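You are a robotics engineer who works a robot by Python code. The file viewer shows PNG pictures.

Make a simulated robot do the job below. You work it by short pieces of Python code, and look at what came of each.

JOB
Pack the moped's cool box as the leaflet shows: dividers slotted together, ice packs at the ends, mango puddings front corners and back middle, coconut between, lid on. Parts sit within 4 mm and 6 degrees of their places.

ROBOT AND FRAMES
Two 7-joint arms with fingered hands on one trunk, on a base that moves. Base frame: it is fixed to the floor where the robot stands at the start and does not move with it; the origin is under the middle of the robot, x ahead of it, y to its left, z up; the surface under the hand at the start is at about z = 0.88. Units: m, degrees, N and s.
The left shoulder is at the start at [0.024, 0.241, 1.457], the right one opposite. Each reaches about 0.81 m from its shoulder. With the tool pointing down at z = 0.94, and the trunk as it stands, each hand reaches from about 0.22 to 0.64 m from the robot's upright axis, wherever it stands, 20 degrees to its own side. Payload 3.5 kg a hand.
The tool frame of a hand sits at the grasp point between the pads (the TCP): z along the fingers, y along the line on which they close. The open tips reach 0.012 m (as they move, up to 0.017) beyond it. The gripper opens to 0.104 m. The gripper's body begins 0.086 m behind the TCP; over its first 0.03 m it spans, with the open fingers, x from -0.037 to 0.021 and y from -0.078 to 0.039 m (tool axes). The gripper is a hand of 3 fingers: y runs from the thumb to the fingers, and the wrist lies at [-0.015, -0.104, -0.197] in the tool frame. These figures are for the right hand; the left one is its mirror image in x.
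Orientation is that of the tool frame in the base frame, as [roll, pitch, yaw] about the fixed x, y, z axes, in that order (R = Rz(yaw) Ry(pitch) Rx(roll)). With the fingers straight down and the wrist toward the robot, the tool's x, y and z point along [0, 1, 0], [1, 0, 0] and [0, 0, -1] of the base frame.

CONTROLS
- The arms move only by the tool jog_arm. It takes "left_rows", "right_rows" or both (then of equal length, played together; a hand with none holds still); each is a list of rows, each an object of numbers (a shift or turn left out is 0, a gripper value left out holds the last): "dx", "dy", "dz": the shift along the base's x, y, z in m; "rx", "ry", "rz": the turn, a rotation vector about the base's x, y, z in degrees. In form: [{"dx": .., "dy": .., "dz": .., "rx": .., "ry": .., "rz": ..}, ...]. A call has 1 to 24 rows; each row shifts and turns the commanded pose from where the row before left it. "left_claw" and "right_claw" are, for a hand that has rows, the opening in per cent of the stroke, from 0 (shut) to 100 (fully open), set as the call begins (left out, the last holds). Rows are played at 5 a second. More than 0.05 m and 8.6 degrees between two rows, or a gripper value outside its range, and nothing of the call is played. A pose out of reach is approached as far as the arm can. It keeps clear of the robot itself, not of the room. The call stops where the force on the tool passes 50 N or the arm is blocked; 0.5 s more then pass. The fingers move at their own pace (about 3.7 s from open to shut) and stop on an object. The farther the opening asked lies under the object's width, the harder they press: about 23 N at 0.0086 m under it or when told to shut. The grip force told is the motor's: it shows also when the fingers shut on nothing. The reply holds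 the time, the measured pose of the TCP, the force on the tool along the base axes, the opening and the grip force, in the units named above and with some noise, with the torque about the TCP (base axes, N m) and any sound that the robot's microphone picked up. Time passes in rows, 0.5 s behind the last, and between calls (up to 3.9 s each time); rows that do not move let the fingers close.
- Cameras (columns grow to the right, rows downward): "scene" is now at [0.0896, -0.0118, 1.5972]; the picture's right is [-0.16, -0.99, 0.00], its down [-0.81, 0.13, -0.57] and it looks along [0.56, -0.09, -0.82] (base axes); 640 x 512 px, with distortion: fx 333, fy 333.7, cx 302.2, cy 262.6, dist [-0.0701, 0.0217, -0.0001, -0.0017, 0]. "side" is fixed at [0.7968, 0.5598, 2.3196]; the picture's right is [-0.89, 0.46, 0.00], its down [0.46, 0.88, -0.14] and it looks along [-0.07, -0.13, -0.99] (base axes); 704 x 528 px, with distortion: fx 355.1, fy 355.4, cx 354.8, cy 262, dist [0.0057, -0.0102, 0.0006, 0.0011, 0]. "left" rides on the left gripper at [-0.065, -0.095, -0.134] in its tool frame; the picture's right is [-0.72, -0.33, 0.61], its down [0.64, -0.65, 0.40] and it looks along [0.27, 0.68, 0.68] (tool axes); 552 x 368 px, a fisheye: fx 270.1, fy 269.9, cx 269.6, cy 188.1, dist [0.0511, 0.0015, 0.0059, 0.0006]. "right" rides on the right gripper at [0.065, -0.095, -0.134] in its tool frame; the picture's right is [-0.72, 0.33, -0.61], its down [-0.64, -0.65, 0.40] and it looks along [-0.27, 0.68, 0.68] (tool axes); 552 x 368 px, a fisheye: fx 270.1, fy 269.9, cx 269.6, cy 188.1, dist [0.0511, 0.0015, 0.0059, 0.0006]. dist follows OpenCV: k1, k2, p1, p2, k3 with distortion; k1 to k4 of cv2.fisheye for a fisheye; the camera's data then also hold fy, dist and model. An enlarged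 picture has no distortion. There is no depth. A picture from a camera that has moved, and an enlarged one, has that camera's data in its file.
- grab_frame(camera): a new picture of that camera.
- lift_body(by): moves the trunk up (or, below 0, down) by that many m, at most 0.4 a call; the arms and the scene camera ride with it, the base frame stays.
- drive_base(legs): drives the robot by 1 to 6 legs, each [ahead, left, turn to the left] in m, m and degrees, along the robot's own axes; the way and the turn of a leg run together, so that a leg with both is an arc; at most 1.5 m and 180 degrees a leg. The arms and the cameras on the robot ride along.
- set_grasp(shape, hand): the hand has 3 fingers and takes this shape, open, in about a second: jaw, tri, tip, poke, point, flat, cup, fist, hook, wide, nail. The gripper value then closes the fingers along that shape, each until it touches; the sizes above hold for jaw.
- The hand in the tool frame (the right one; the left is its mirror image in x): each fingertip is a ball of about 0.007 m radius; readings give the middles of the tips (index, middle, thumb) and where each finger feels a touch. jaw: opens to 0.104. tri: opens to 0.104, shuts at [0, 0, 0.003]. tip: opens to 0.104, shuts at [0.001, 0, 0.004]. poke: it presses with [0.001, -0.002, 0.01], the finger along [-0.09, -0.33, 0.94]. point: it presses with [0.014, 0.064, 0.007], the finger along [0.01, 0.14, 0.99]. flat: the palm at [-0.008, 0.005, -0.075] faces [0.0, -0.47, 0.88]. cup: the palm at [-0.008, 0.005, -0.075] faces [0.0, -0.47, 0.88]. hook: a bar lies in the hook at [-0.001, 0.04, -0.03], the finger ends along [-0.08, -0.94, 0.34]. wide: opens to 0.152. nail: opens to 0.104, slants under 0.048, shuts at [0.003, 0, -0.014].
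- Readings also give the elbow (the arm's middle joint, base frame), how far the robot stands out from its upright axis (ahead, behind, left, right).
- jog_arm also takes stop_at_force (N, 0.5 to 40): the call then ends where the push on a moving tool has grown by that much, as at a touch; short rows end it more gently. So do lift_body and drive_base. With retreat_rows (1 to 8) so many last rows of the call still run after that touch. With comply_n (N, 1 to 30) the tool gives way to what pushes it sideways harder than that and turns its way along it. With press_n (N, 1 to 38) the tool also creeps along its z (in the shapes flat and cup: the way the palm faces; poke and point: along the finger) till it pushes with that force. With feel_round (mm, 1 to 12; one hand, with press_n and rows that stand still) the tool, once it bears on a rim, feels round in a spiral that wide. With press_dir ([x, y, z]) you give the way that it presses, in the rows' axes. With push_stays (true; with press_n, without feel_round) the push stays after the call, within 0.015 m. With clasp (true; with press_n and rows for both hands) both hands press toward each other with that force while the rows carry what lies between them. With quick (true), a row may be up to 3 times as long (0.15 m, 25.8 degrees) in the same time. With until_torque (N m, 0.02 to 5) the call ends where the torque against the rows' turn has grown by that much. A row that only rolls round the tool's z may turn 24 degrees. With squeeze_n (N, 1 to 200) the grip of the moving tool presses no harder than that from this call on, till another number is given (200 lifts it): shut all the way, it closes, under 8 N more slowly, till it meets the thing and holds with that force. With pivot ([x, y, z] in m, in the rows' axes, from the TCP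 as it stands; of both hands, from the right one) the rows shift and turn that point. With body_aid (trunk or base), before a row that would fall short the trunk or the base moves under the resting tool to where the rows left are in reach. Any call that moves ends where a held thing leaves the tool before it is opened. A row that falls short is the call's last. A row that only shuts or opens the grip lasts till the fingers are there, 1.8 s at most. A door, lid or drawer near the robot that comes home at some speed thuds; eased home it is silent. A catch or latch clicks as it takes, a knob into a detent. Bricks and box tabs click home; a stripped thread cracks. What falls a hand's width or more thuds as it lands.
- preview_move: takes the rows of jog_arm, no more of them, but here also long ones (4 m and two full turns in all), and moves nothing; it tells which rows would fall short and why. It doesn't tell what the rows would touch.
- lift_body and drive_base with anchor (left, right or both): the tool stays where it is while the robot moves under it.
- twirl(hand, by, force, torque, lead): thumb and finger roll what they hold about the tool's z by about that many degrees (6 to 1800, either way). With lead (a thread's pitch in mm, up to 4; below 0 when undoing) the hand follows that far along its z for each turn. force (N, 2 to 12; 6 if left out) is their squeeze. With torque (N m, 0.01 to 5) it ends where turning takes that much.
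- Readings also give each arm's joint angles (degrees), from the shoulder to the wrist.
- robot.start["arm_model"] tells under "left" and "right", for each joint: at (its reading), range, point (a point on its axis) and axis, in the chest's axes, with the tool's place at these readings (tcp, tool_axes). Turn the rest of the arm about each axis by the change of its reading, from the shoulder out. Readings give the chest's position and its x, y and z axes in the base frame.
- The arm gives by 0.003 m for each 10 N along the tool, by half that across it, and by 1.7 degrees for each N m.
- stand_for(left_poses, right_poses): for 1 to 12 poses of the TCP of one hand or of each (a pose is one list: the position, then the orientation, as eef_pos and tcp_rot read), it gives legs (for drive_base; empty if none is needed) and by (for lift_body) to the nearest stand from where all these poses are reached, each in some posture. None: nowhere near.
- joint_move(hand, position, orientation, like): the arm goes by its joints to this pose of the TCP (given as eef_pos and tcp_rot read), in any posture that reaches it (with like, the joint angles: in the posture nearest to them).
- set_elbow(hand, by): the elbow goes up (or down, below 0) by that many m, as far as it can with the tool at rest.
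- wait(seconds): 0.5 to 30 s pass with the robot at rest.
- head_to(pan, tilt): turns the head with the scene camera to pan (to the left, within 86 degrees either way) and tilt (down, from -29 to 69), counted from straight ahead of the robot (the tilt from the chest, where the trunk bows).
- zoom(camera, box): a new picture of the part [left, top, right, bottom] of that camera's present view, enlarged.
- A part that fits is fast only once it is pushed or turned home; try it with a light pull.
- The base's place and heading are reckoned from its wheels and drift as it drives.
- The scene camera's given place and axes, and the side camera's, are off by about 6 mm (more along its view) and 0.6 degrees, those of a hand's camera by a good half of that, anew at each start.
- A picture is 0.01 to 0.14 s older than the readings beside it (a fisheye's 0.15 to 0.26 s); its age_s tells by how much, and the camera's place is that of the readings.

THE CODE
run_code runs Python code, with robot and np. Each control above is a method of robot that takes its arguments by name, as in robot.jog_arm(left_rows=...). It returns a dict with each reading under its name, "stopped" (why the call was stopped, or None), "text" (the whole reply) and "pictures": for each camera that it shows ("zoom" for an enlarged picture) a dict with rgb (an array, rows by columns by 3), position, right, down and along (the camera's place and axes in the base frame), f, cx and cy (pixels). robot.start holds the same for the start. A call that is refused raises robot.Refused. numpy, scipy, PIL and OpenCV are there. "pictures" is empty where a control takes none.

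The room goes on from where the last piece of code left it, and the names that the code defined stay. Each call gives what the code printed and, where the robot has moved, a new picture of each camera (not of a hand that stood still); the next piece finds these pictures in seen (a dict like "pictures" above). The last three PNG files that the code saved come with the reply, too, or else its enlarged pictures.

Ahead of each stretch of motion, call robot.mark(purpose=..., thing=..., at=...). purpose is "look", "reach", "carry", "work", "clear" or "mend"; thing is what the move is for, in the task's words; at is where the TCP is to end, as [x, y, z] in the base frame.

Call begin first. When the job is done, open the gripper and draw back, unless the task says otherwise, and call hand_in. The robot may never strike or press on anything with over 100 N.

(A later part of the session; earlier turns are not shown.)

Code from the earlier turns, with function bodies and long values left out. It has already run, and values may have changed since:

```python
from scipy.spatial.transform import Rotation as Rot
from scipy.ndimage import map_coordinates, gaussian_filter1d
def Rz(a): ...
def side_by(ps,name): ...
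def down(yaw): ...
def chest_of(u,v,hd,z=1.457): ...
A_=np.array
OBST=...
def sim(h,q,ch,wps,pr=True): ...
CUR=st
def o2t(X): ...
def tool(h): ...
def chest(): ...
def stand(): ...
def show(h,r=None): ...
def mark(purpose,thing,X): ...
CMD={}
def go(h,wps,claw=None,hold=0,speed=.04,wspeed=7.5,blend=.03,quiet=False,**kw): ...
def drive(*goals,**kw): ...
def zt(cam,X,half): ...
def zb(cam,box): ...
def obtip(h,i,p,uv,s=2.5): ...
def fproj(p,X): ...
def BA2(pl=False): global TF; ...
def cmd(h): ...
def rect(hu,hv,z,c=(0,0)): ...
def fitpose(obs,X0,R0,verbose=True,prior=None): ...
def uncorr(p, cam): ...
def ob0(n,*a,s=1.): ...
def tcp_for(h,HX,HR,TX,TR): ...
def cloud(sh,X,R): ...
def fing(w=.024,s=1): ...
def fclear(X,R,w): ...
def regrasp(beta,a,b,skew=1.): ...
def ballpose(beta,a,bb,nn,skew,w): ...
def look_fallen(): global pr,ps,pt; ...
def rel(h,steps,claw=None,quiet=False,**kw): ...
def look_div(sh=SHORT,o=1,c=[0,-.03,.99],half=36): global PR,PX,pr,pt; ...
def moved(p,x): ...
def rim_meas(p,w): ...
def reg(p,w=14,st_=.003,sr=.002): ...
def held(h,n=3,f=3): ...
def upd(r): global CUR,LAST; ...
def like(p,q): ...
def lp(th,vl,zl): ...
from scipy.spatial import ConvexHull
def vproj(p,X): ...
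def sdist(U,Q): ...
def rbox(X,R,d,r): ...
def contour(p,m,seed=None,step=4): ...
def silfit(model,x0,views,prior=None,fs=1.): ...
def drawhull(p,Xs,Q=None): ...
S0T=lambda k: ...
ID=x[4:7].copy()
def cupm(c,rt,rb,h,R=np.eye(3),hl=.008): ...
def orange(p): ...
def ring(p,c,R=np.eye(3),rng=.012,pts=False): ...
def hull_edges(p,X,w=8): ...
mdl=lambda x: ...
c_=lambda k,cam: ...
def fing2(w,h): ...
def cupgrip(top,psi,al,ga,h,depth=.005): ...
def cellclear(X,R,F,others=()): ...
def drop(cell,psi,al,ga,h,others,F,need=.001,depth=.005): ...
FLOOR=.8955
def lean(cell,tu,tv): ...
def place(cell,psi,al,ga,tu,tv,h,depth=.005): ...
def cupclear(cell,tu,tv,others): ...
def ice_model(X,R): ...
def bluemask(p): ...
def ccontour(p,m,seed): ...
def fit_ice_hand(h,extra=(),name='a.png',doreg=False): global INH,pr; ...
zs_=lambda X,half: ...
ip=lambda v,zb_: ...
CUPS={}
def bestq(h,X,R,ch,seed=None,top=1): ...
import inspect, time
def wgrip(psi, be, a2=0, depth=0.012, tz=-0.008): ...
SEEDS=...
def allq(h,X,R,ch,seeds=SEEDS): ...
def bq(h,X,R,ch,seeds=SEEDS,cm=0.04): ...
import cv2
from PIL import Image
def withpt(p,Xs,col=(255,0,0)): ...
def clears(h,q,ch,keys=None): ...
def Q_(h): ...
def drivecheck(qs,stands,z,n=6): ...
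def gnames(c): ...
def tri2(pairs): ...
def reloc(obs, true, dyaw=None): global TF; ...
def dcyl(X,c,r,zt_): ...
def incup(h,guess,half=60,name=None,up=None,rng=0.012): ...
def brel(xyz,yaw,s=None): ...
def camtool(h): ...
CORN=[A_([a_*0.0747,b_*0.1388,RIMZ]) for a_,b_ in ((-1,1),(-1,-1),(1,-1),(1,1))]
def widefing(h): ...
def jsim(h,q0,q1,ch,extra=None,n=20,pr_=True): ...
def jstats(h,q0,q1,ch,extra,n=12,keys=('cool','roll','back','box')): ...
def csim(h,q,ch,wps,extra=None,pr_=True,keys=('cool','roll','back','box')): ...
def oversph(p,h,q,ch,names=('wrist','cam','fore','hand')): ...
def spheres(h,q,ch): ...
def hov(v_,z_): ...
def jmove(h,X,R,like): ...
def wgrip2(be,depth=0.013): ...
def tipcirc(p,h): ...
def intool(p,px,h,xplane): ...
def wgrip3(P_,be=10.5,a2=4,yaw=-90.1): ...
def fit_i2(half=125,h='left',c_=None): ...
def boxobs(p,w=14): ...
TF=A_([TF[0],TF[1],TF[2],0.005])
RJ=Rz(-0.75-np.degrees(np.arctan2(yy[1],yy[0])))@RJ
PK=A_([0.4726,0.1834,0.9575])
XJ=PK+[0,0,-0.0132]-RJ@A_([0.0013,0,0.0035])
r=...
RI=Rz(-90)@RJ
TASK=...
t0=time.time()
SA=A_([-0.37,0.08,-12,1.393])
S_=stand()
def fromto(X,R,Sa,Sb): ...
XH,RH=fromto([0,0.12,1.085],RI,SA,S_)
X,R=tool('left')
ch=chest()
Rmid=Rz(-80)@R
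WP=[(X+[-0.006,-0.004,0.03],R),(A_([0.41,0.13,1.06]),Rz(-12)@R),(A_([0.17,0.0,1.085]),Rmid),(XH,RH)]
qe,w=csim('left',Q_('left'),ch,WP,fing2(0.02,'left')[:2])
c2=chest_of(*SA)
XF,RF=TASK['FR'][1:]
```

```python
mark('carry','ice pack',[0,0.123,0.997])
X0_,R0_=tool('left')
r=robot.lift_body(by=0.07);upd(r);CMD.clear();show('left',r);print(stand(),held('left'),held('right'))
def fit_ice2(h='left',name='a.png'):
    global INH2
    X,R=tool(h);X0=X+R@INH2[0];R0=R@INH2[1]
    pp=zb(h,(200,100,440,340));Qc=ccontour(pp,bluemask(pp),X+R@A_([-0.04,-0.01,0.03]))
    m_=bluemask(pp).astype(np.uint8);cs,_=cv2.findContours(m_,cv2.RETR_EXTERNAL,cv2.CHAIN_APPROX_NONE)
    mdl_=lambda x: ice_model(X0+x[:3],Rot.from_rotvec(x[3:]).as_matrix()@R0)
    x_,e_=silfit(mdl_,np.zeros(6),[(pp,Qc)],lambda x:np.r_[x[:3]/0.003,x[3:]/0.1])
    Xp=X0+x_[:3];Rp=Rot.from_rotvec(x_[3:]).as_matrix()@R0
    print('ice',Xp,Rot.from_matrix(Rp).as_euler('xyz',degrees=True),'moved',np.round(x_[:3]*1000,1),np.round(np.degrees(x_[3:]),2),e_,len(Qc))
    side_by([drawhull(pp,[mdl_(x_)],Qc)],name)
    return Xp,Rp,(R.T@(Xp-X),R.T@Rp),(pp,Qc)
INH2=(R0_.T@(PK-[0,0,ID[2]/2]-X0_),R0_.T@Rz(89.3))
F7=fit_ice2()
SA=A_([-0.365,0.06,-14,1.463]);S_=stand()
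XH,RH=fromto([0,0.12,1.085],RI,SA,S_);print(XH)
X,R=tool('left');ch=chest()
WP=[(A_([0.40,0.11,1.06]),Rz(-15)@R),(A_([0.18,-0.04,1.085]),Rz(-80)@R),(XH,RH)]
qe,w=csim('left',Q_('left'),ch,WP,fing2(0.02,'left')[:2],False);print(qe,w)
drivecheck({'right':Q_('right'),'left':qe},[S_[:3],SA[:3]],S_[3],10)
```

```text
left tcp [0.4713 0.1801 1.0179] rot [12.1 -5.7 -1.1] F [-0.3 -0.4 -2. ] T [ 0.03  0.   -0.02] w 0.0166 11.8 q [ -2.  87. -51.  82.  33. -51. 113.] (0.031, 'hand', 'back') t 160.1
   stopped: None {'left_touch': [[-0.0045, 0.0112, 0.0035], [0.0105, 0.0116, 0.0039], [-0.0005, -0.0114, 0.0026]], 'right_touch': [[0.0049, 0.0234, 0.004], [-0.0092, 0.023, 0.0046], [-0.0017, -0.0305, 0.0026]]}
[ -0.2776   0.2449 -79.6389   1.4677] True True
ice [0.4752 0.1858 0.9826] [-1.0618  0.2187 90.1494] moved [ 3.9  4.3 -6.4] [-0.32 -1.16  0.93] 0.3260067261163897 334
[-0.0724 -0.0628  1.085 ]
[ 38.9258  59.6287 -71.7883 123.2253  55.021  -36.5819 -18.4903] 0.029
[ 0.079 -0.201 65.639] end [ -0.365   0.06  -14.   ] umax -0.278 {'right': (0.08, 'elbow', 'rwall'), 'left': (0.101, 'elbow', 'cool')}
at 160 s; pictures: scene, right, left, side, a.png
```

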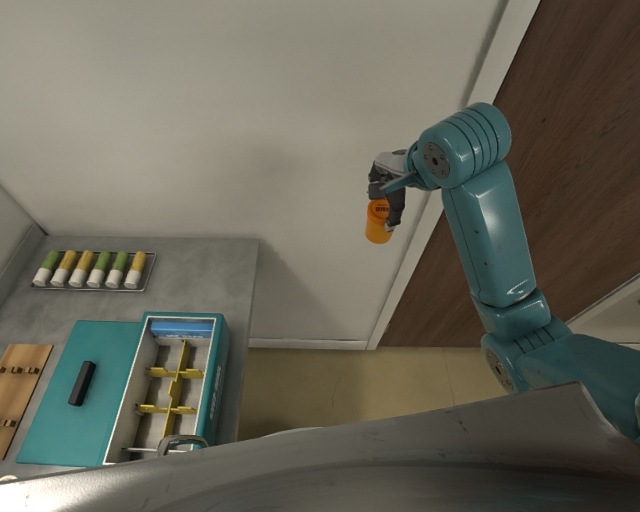

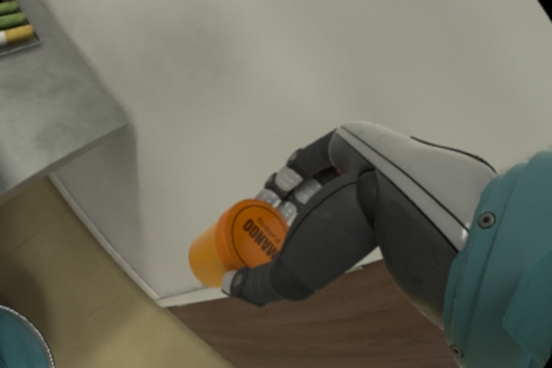

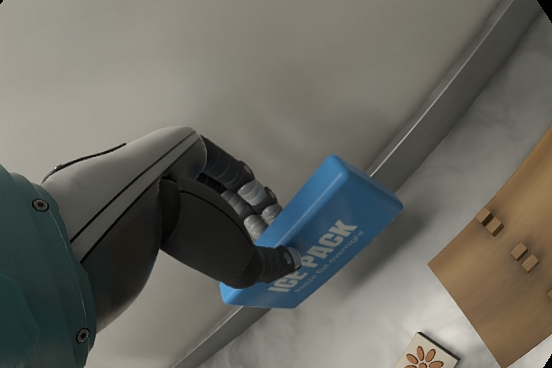

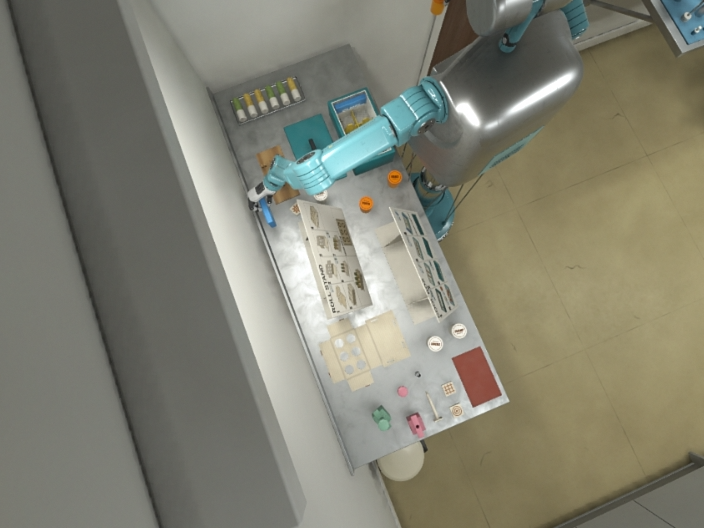

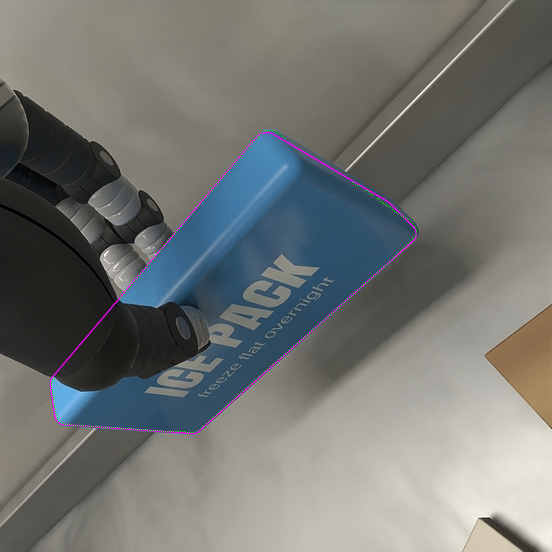

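```python
r=go('left',WP,speed=0.035,wspeed=7.5,blend=0.07)
print(held('left'),held('right'))
drivecheck({'right':Q_('right'),'left':Q_('left')},[stand()[:3],SA[:3]],stand()[3],10)
if held('left') and held('right') and r['stopped'] is None:
    r=drive(list(SA[:3]));print(held('left'),held('right'),tool('left')[0],tool('right')[0])
```

```text
left tcp [-0.0726 -0.0619  1.0856] rot [  12.2   -5.5 -156.1] F [ 1.   0.4 -2.3] T [ 0.   -0.02  0.02] w 0.0172 12.3 q [ 39.  60. -72. 124.  54. -37. -18.] (0.142, 'elbow', 'roll') t 165.3
   stopped: None {'left_touch': [[-0.0055, 0.0112, 0.0036], [0.0109, 0.0112, 0.0041], [0.0009, -0.0124, 0.0026]], 'right_touch': [[0.0034, 0.0225, 0.0042], [-0.0091, 0.0227, 0.0037], [-0.0011, -0.0309, 0.0031]], "left joints allow a turn about the tool's z of": [240.0, -140.0]}
True True
[ 0.079 -0.201 65.639] end [ -0.365   0.06  -14.   ] umax -0.278 {'right': (0.079, 'elbow', 'rwall'), 'left': (0.101, 'elbow', 'cool')}
drive [[0.079, -0.201, 65.639]] None [ -0.3624   0.0608 -14.4389   1.4691] {'left_touch': [[-0.0045, 0.0107, 0.0041], [0.0105, 0.0112, 0.0039], [0.0009, -0.0116, 0.0026]], 'right_touch': [[0.0045, 0.0238, 0.0045], [-0.0095, 0.0235, 0.0038], [-0.0013, -0.0309, 0.0034]]}
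True True [0.0034 0.1113 1.0858] [ 0.0222 -0.2442  1.2132]
at 168 s; pictures: scene, right, left, side
```

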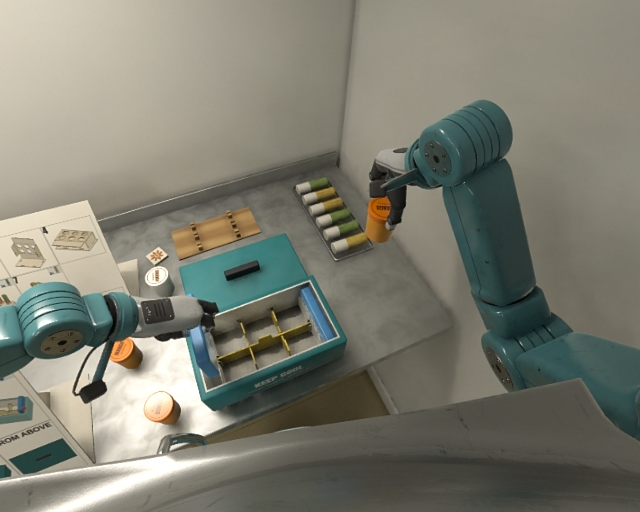

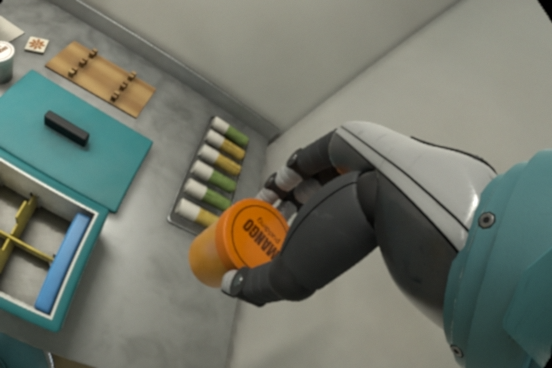

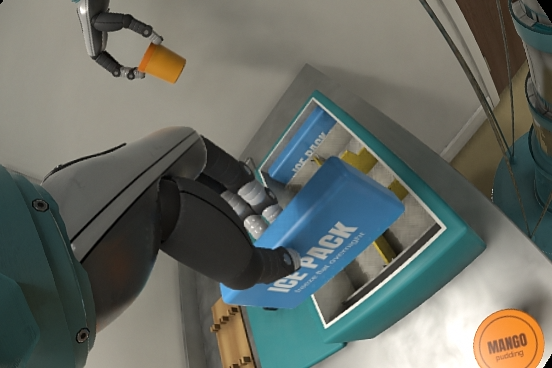

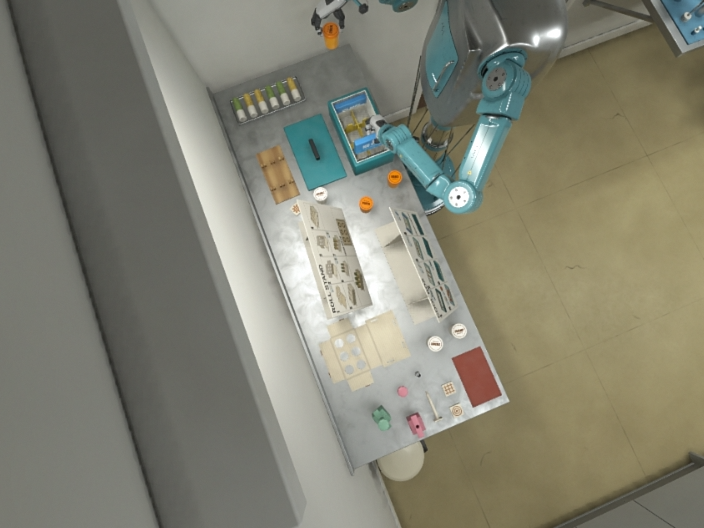

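```python
TF=A_([TF[0],TF[1],TF[2],0.0])
pb=zt('scene',A_([0,0,0.98]),95);pa=zb('left',(210,80,470,340));pc=zb('right',(0,150,180,330))
Image.fromarray(np.hstack([withpt(pa,CORN),withpt(pc,CORN)])).save('a.png');Image.fromarray(withpt(pb,CORN)).save('b.png')
for pp in (pb,pa,pc):
    ob_=boxobs(pp,20);print(np.round((A_(ob_)-A_(CORN))*1000,1)[:,:2].tolist())
```

```text
reg scene 125 shift mm [-6.  -3.1 -1.6] rot [ 0.03 -0.3   0.25] rms px 0.04
[[3.3, 1.9], [2.1, 1.7], [1.8, 1.2], [2.9, 1.1]]
reg left 132 shift mm [-1.3 -1.   0.6] rot [ 0.01 -0.22 -0.18] rms px 0.02
[[0.7, 1.2], [1.5, 2.1], [0.6, 3.5], [-0.2, 1.9]]
reg right 77 shift mm [-4.  -1.4  2.2] rot [0.04 0.05 0.04] rms px 0.02
[[4.6, -0.8], [4.4, 1.0], [3.6, 1.0], [3.7, -0.8]]
at 168 s; pictures: a.png, b.png
```

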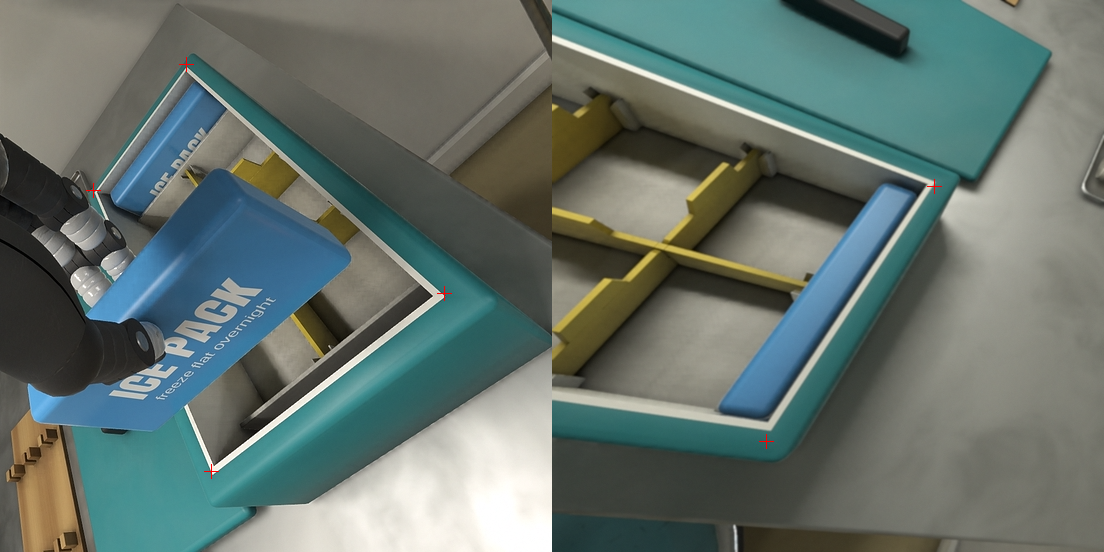

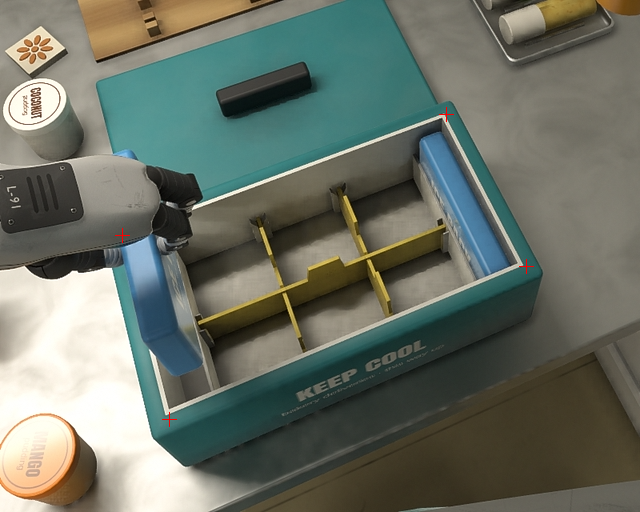

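```python
reloc([[0.0018,0.0016]],[[0,0]],0)
def hullpts(p,Xs,step=5):
    U=vproj(p,Xs);H=U[ConvexHull(U).vertices];H=np.vstack([H,H[:1]]);s=np.r_[0,np.cumsum(np.linalg.norm(np.diff(H,axis=0),axis=1))]
    t=np.arange(0,s[-1],step);f=lambda t:np.c_[np.interp(t%s[-1],s,H[:,0]),np.interp(t%s[-1],s,H[:,1])]
    P_=f(t);T_=f(t+2)-f(t-2);T_/=np.linalg.norm(T_,axis=1)[:,None];N_=np.c_[T_[:,1],-T_[:,0]]
    if ((P_-P_.mean(0))*N_).sum()<0:N_=-N_
    return P_,N_
def edges_by(p,Xs,feat,lo,hi,w=9,step=5):
    P_,N_=hullpts(p,Xs,step);im=p['rgb'].astype(float);o=[];t=np.arange(-w-4,w+4.01,0.25)
    for a_,n_ in zip(P_,N_):
        L=a_+np.outer(t,n_)
        if L.min()<1 or L[:,0].max()>im.shape[1]-2 or L[:,1].max()>im.shape[0]-2: continue
        c=np.stack([map_coordinates(im[:,:,k],[L[:,1],L[:,0]],order=1) for k in range(3)],1);f=feat(c)
        g=np.linalg.norm(gaussian_filter1d(c,3,axis=0,order=1),axis=1);n=len(t)
        ok=[i for i in range(14,n-14) if f[i-12]>hi and f[i+12]<lo and g[i]>=g[i-1] and g[i]>=g[i+1] and g[i]>0.6]
        if ok: i=max(ok,key=lambda i:g[i]);o.append(L[i])
    return A_(o).reshape(-1,2)
fblue=lambda c:(c[:,2]-c[:,1])/(c[:,2]+c[:,1]+10)
def fitpack(views,X0,R0,name='a.png',dims=False):
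    x_=np.zeros(9)
    mdl_=lambda x: rbox(X0+x[:3],Rot.from_rotvec(x[3:6]).as_matrix()@R0,ID+x[6:],0.004)
    for w in (10,6,3):
        V=[(p,edges_by(p,mdl_(x_),fblue,0.09,0.12,w)) for p in views]
        x_,e_=silfit(mdl_,x_,V,lambda x:np.r_[x[:3]/0.01,x[3:6]/0.1,x[6:]/(0.001 if dims else 1e-6)])
    Xp=X0+x_[:3];Rp=Rot.from_rotvec(x_[3:6]).as_matrix()@R0
    print('ice',Xp,np.round(Rot.from_matrix(Rp).as_euler('xyz',degrees=True),2),'dims',ID+x_[6:],'err %.2f'%e_,[len(v[1]) for v in V])
    if name: side_by([drawhull(p,[mdl_(x_)],Qc) for p,Qc in V],name)
    return Xp,Rp
X,R=tool('left');X0=X+R@INH2[0];R0=R@INH2[1];print(X,X0,Rot.from_matrix(R0).as_euler('xyz',degrees=True))
pa=zb('left',(210,80,470,340));par=reg(pa,14,0.01,0.01)
pb=zt('scene',A_([0,0,0.98]),95);pbr=reg(pb,14,0.01,0.01);pb2=like(zt('scene',X0,55),pb,pbr) if len(inspect.signature(like).parameters)==3 else None
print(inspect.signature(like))
pc=zs_(X0,25)
fitpack([pa],X0,R0,None);fitpack([par],X0,R0,None)
PX_,PR_=fitpack([par,pbr,pc],X0,R0,None,True)
PX_,PR_=fitpack([par,pbr,pc],X0,R0)
```

```text
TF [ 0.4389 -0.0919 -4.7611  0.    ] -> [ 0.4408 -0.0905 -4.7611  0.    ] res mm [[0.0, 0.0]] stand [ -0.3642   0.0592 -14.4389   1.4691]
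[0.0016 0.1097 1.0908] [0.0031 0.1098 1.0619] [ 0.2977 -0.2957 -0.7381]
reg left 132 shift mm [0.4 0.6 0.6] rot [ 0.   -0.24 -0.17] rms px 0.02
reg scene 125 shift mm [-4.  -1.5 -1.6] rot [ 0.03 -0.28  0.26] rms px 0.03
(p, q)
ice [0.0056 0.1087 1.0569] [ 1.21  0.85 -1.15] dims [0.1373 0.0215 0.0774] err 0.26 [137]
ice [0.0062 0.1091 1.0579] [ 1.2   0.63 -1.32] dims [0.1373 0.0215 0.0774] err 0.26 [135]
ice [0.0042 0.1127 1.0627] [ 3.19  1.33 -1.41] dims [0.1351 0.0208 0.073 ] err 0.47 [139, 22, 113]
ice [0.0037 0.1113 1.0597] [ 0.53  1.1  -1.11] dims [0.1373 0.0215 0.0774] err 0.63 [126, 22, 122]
at 168 s; pictures: a.png
```

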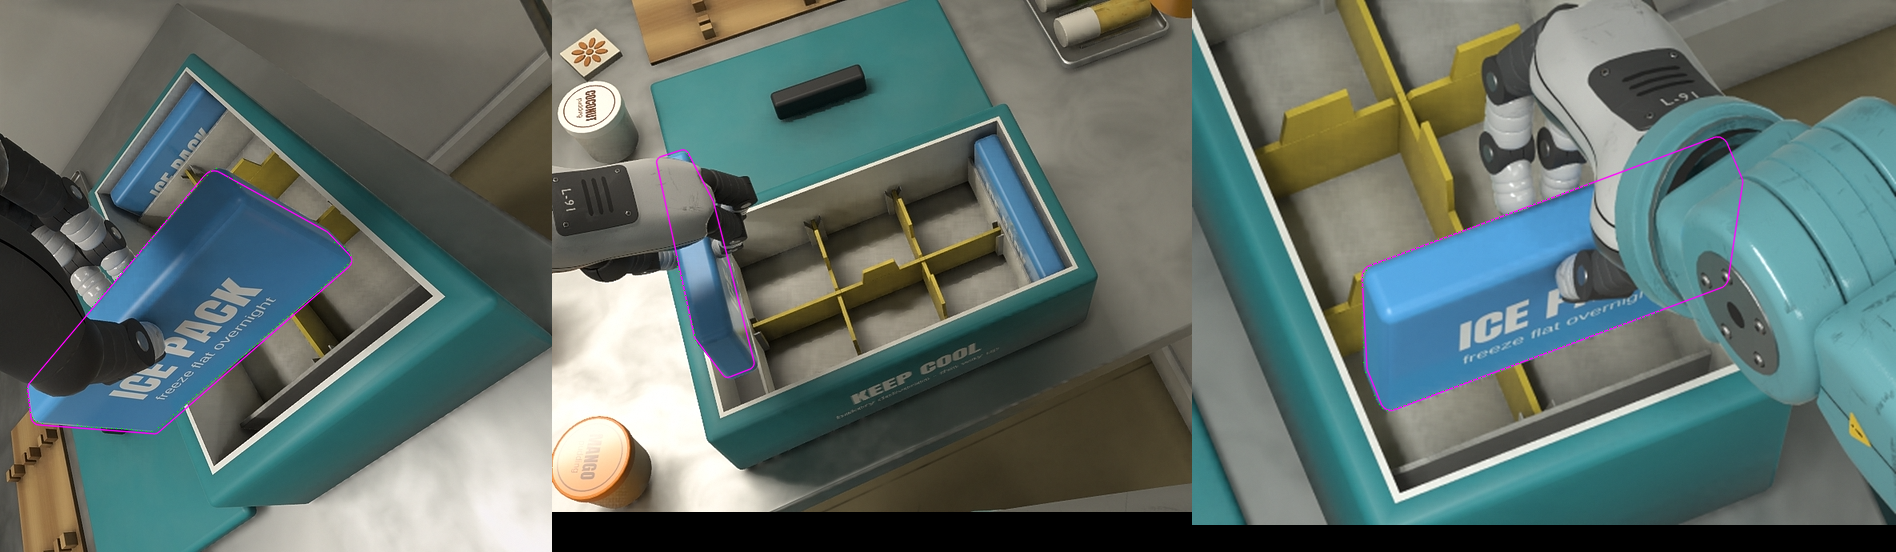

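```python
def fitpack(views,X0,R0,name='a.png',dims=False,D0=None):
    x_=np.zeros(10);D0=ID if D0 is None else D0
    mdl_=lambda x: rbox(X0+x[:3],Rot.from_rotvec(x[3:6]).as_matrix()@R0,D0+x[6:9],0.004+x[9])
    for w in (10,6,3):
        V=[(p,edges_by(p,mdl_(x_),fblue,*((0.04,0.06) if p['rgb'].shape[1]==640 else (0.09,0.12)),w)) for p in views]
        x_,e_=silfit(mdl_,x_,V,lambda x:np.r_[x[:3]/0.01,x[3:6]/0.1,x[6:]/(0.002 if dims else 1e-6)])
    Xp=X0+x_[:3];Rp=Rot.from_rotvec(x_[3:6]).as_matrix()@R0
    print('ice',Xp,np.round(Rot.from_matrix(Rp).as_euler('xyz',degrees=True),2),'dims',D0+x_[6:9],round(0.004+x_[9],4),'err %.2f'%e_,[len(v[1]) for v in V],'bottom',Xp-Rp[:,2]*(D0[2]+x_[8])/2)
    if name: side_by([drawhull(p,[mdl_(x_)],Qc) for p,Qc in V],name)
    return Xp,Rp,D0+x_[6:9]
pb2=like(zt('scene',X0,52),pbr)
fitpack([par],X0,R0,None,True)
fitpack([pb2,pc],X0,R0,None);fitpack([pb2,pc],X0,R0,None,True)
fitpack([par,pb2],X0,R0,None);fitpack([par,pb2],X0,R0,None,True)
fitpack([par,pb2,pc],X0,R0,'b.png')
PX_,PR_,PD_=fitpack([par,pb2,pc],X0,R0,'a.png',True)
```

```text
ice [0.0064 0.1083 1.0568] [ 0.26  0.14 -1.02] dims [0.1366 0.0219 0.0779] 0.0031 err 0.26 [137] bottom [0.0063 0.1085 1.0179]
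ice [0.002  0.1115 1.0597] [ 0.7   0.53 -0.92] dims [0.1373 0.0215 0.0774] 0.004 err 0.25 [78, 108] bottom [0.0017 0.112  1.0209]
ice [0.0027 0.1106 1.0579] [-0.21 -0.06 -0.61] dims [0.1405 0.0242 0.0772] 0.006 err 0.24 [75, 125] bottom [0.0027 0.1105 1.0192]
ice [0.0013 0.1113 1.0605] [-0.   -0.34 -0.64] dims [0.1373 0.0215 0.0774] 0.004 err 0.28 [125, 77] bottom [0.0016 0.1113 1.0217]
ice [0.0022 0.1113 1.0608] [ 0.6  -0.1  -0.92] dims [0.1365 0.0218 0.076 ] 0.004 err 0.35 [130, 67] bottom [0.0023 0.1117 1.0228]
ice [0.0017 0.1115 1.0602] [ 0.48  0.19 -0.65] dims [0.1373 0.0215 0.0774] 0.004 err 0.50 [126, 73, 105] bottom [0.0016 0.1118 1.0215]
ice [0.0027 0.1111 1.0594] [ 0.47  0.75 -0.86] dims [0.1419 0.023  0.0809] 0.0081 err 0.62 [124, 70, 120] bottom [0.0022 0.1114 1.0189]
at 168 s; pictures: b.png, a.png
```

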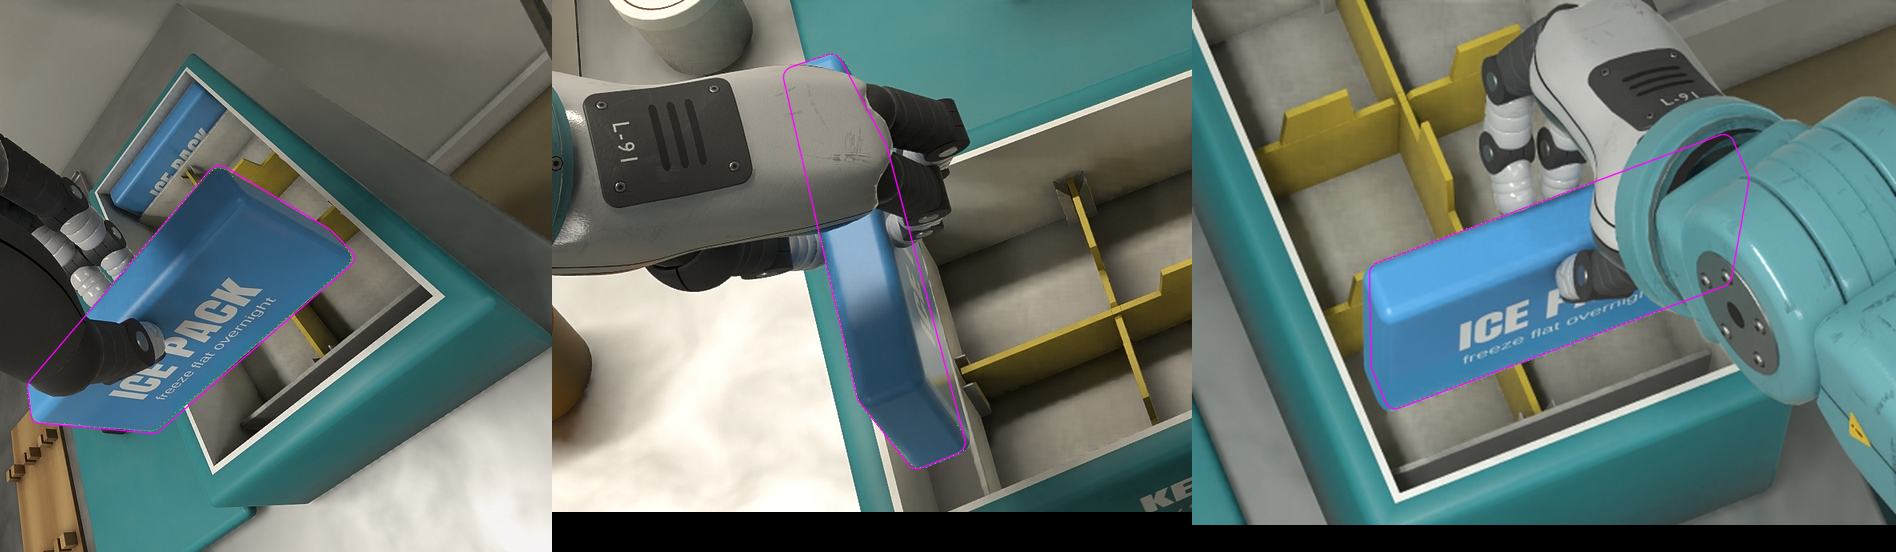

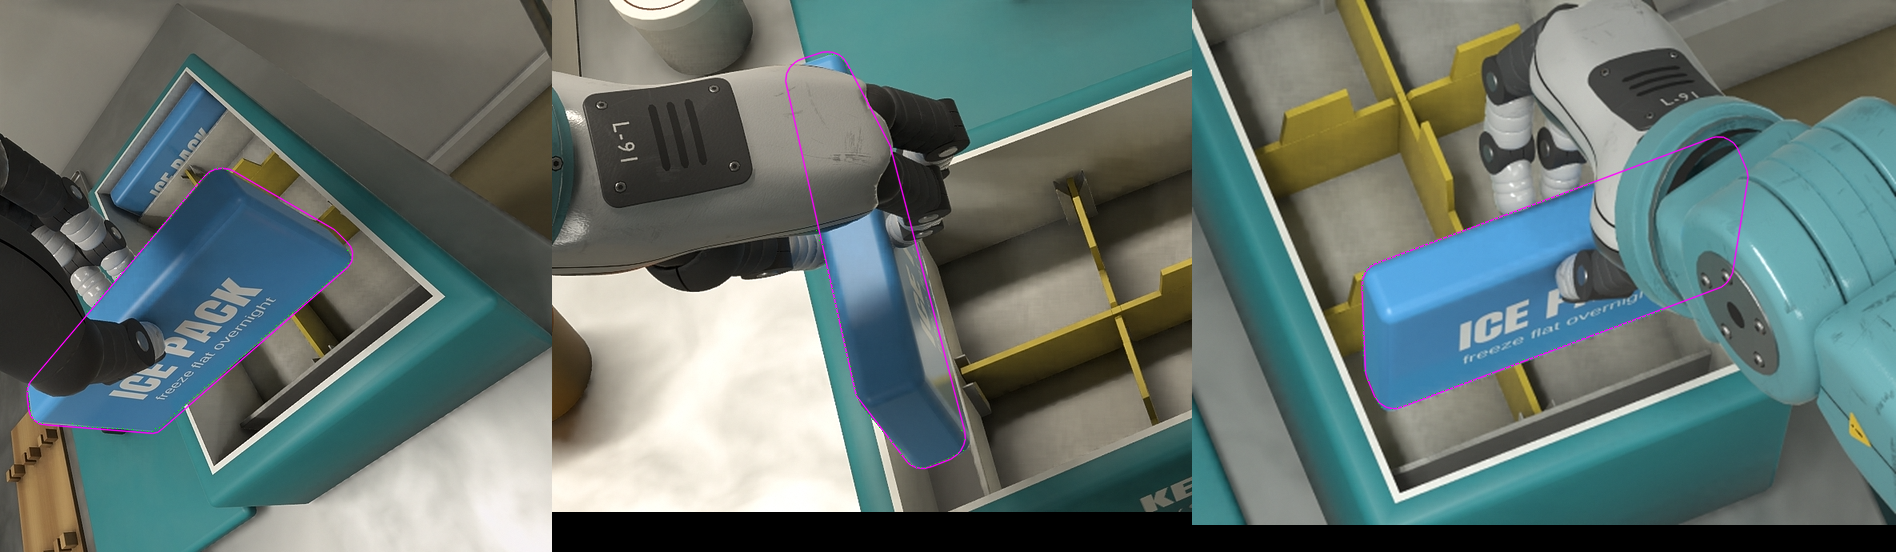

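```python
PX_=A_([0.002,0.1114,1.060]);PR_=Rot.from_euler('xyz',[0.4,0.1,-0.7],degrees=True).as_matrix()
X,R=tool('left');INH2=(R.T@(PX_-X),R.T@PR_)
def tcp_of(inh,TX,TR=np.eye(3)):
    R=TR@inh[1].T;return A_(TX)-R@inh[0],R
r=go('left',[tcp_of(INH2,[0,0.121,1.031])],speed=0.012)
def lookpack(name='a.png'):
    X,R=tool('left');X0=X+R@INH2[0];R0=R@INH2[1];print('expected',X0,np.round(Rot.from_matrix(R0).as_euler('xyz',degrees=True),2))
    par=reg(zb('left',(210,80,480,350)),12,0.005,0.005);pbr=reg(zt('scene',A_([0,0,0.98]),95),12,0.01,0.01);pb2=like(zt('scene',X0,52),pbr);pc=zs_(X0,25)
    fitpack([pb2,pc],X0,R0,None);fitpack([par,pb2],X0,R0,None)
    return fitpack([par,pb2,pc],X0,R0,name)
PX_,PR_,_=lookpack()
```

```text
left tcp [-0.0025  0.1205  1.0624] rot [ 12.5  -6.1 -90.4] F [-0.1  0.6 -3.6] T [-0.    0.04  0.  ] w 0.0172 12.1 q [ 35.  60. -73. 120.  51. -32. -19.] (0.123, 'hand', 'box') t 169.6
   stopped: None {'left_touch': [[-0.0047, 0.0111, 0.0039], [0.0112, 0.0111, 0.0045], [0.0006, -0.012, 0.0029]], 'right_touch': [[0.0042, 0.0244, 0.0027], [-0.0095, 0.0237, 0.0047], [-0.0015, -0.0302, 0.0029]], "left joints allow a turn about the tool's z of": [240.0, -130.0]}
expected [-0.002   0.1219  1.0316] [-0.18 -0.11  0.07]
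reg left 125 shift mm [-0.9  1.3  2.3] rot [ 0.21 -0.06  0.23] rms px 0.01
reg scene 118 shift mm [-4.  -1.6 -1.5] rot [ 0.03 -0.29  0.32] rms px 0.03
ice [-0.0007  0.1208  1.0315] [-1.29  0.67 -0.34] dims [0.1373 0.0215 0.0774] 0.004 err 0.32 [77, 78] bottom [-0.0011  0.12    0.9928]
ice [-0.0004  0.1224  1.0316] [-0.12 -0.38  0.64] dims [0.1373 0.0215 0.0774] 0.004 err 0.30 [122, 77] bottom [-0.0001  0.1223  0.9929]
ice [0.0001 0.1219 1.0315] [ 0.3  -0.17 -0.03] dims [0.1373 0.0215 0.0774] 0.004 err 0.50 [122, 79, 52] bottom [0.0002 0.1221 0.9928]
at 170 s; pictures: scene, left, side, a.png
```

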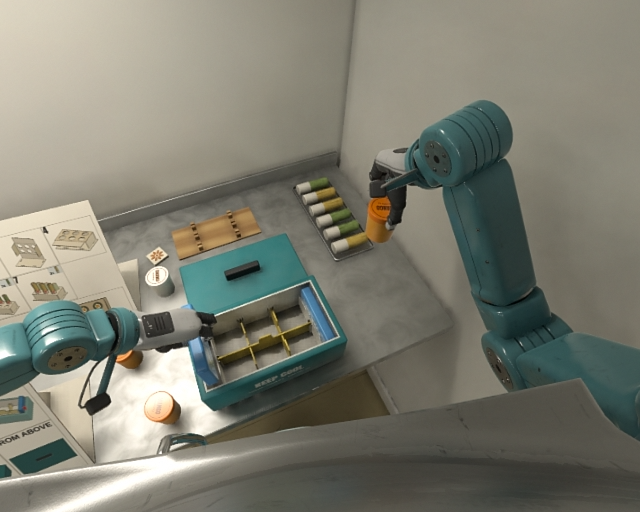

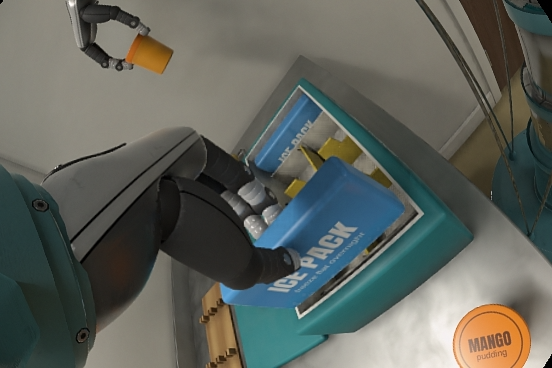

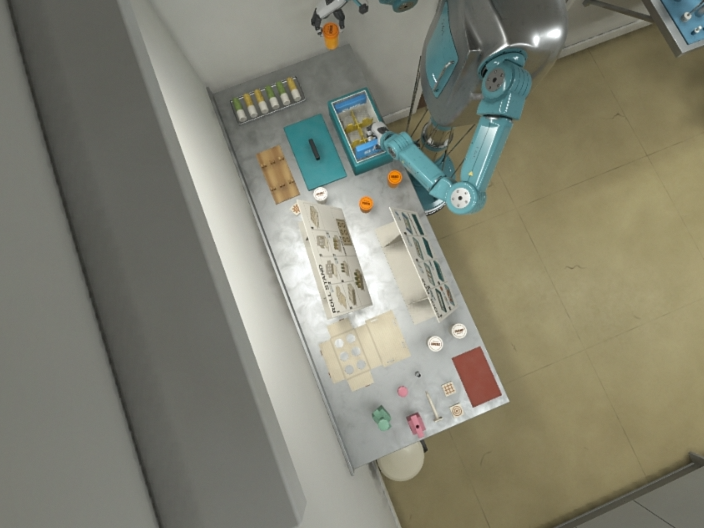

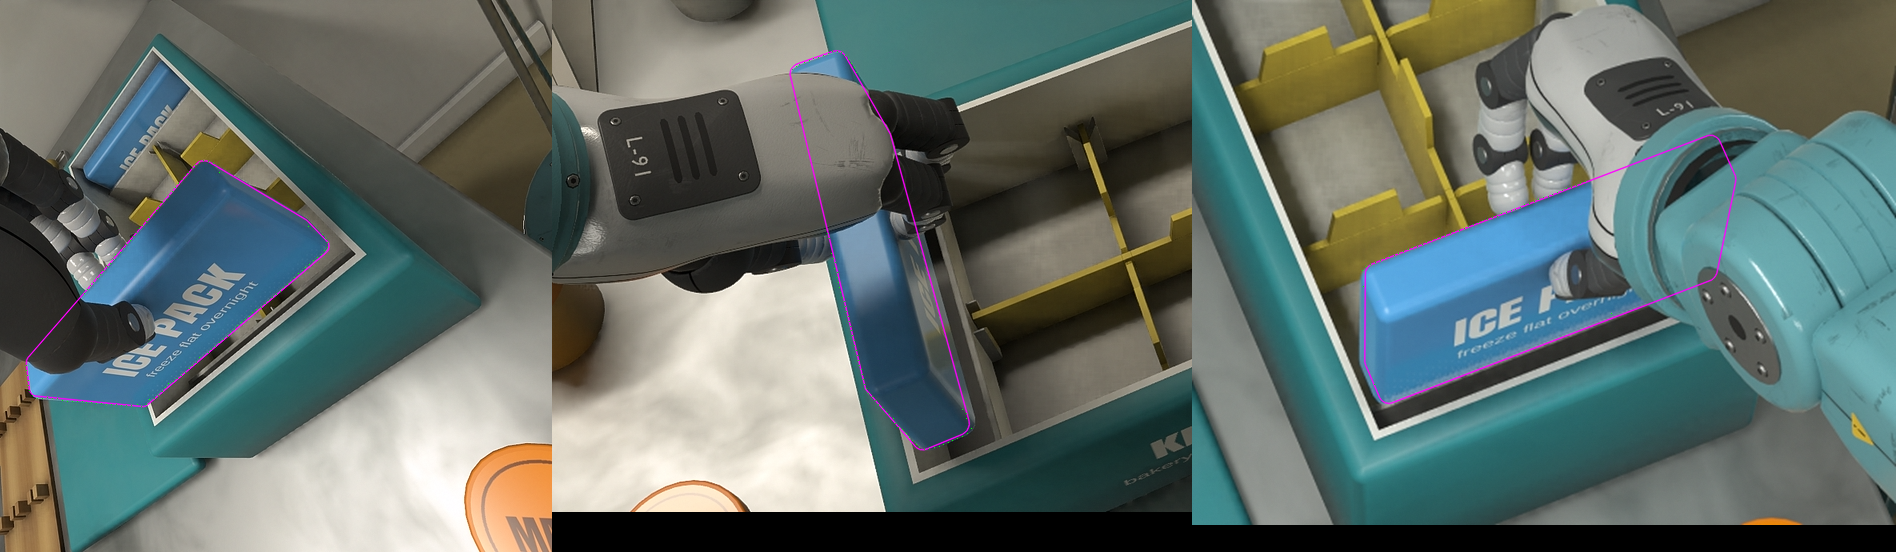

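```python
r=rel('left',[[0.0002,-0.0003,-0.005],[0,0,-0.005],[0,0,-0.005],[0,0.0005,-0.005],[0,0.0006,-0.005],[0,0.0006,-0.005],[0,0.0006,-0.005]]+[[0,0,-0.005]]*6,stop_at_force=5)
PX_,PR_,_=lookpack()
```

```text
left tcp [-0.0018  0.1225  0.9971] rot [ 12.4  -5.9 -90.3] F [-0.5  0.4 -2.1] T [0.02 0.03 0.04] w 0.0178 11.8 q [ 32.  55. -76. 109.  51. -24. -24.] (0.06, 'hand', 'box') t 172.5
   stopped: None {'left_touch': [[-0.0053, 0.0101, 0.0046], [0.0114, 0.0095, 0.0027], [-0.0001, -0.0132, 0.0043]], 'right_touch': [[0.0043, 0.0241, 0.0043], [-0.008, 0.0236, 0.0038], [-0.0014, -0.0309, 0.0032]], "left joints allow a turn about the tool's z of": [230.0, -100.0]}
expected [-0.0013  0.124   0.9663] [ 0.01 -0.01  0.11]
reg left 79 shift mm [-0.8  2.4  5.1] rot [-0.3  -0.05  0.17] rms px 0.06
reg scene 124 shift mm [-5.2 -2.  -2.9] rot [ 0.03 -0.42  0.34] rms px 0.03
ice [0.001  0.1278 0.9674] [ 6.3   0.2  -0.44] dims [0.1373 0.0215 0.0774] 0.004 err 0.30 [84, 51] bottom [0.0008 0.132  0.9289]
ice [0.0002 0.1263 0.9686] [ 3.37 -0.84 -0.08] dims [0.1373 0.0215 0.0774] 0.004 err 0.52 [55, 55] bottom [0.0008 0.1286 0.93  ]
ice [0.0003 0.125  0.9685] [ 0.66 -0.91  0.16] dims [0.1373 0.0215 0.0774] 0.004 err 0.28 [57, 53, 48] bottom [0.0009 0.1255 0.9297]
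at 173 s; pictures: scene, left, side, a.png
```

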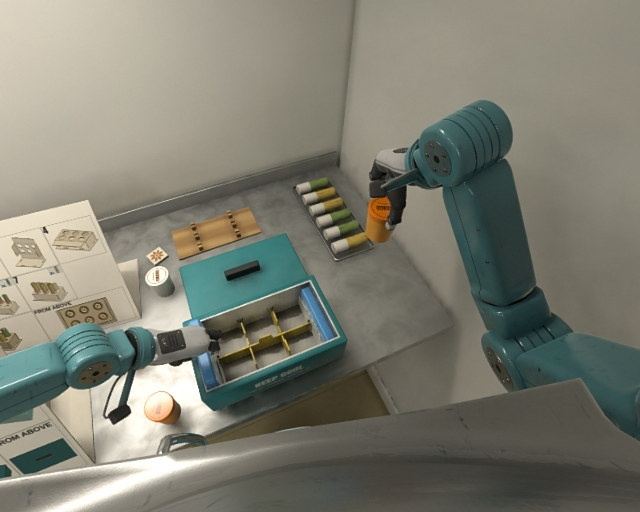

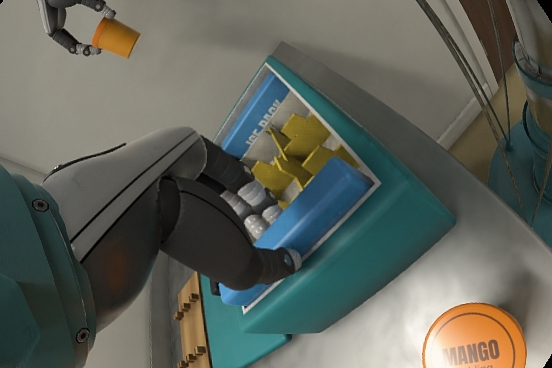

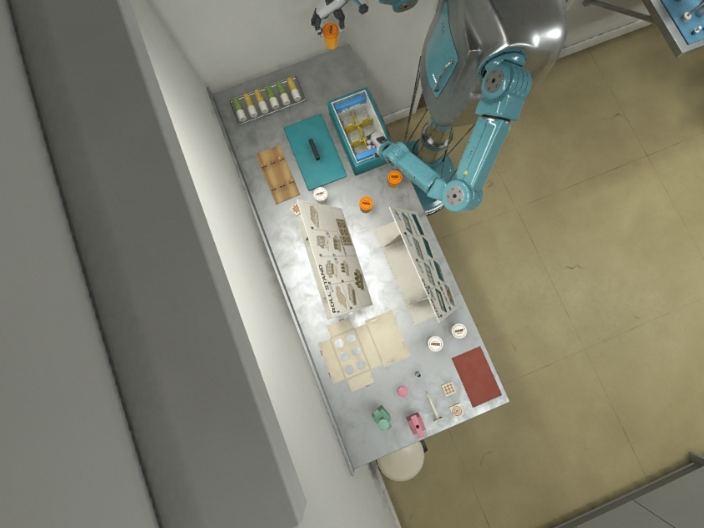

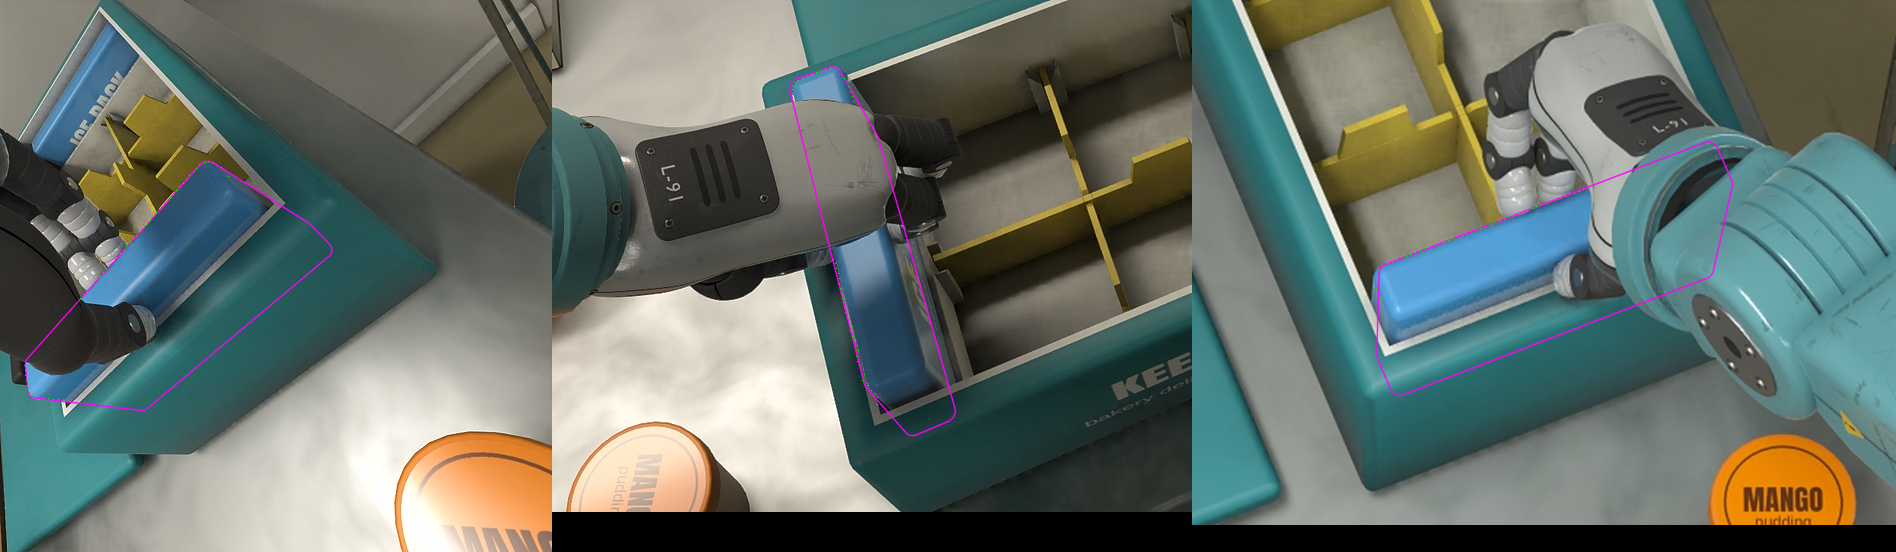

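```python
mark('clear','ice pack',tool('left')[0]+[0,0,0.03])
r=rel('left',[[0,0,0]],claw=19)
pbr=reg(zt('scene',A_([0,0,0.98]),95),12,0.01,0.01);X0=A_([0,0.1232,FLOOR+ID[2]/2]);pb2=like(zt('scene',X0+[0,0,0.03],52),pbr);pc=zs_(X0+[0,0,.03],25);par=zb('left',(210,80,480,350))
side_by([drawhull(p_,[ice_model(X0,np.eye(3))]) for p_ in (par,pb2,pc)],'a.png')
```

```text
left tcp [-0.0018  0.1222  0.9975] rot [ 12.5  -6.  -90.4] F [0.7 1.  0.7] T [-0.01 -0.04 -0.01] w 0.0295 0.1 q [ 32.  55. -76. 109.  51. -24. -24.] (0.061, 'hand', 'box') t 173.8
   stopped: None {'left_mean force': [-0.06, -0.24, -0.06], 'left_touch': [None, None, [-0.0029, -0.0272, 0.0118]], 'right_mean force': [-0.03, -0.1, -1.28], 'right_touch': [[0.0039, 0.0244, 0.0035], [-0.0091, 0.0227, 0.0035], [-0.001, -0.0314, 0.003]], "left joints allow a turn about the tool's z of": [230.0, -100.0]}
reg scene 140 shift mm [-4.1 -1.9 -1.6] rot [ 0.05 -0.3   0.32] rms px 0.02
at 174 s; pictures: scene, left, side, a.png
```

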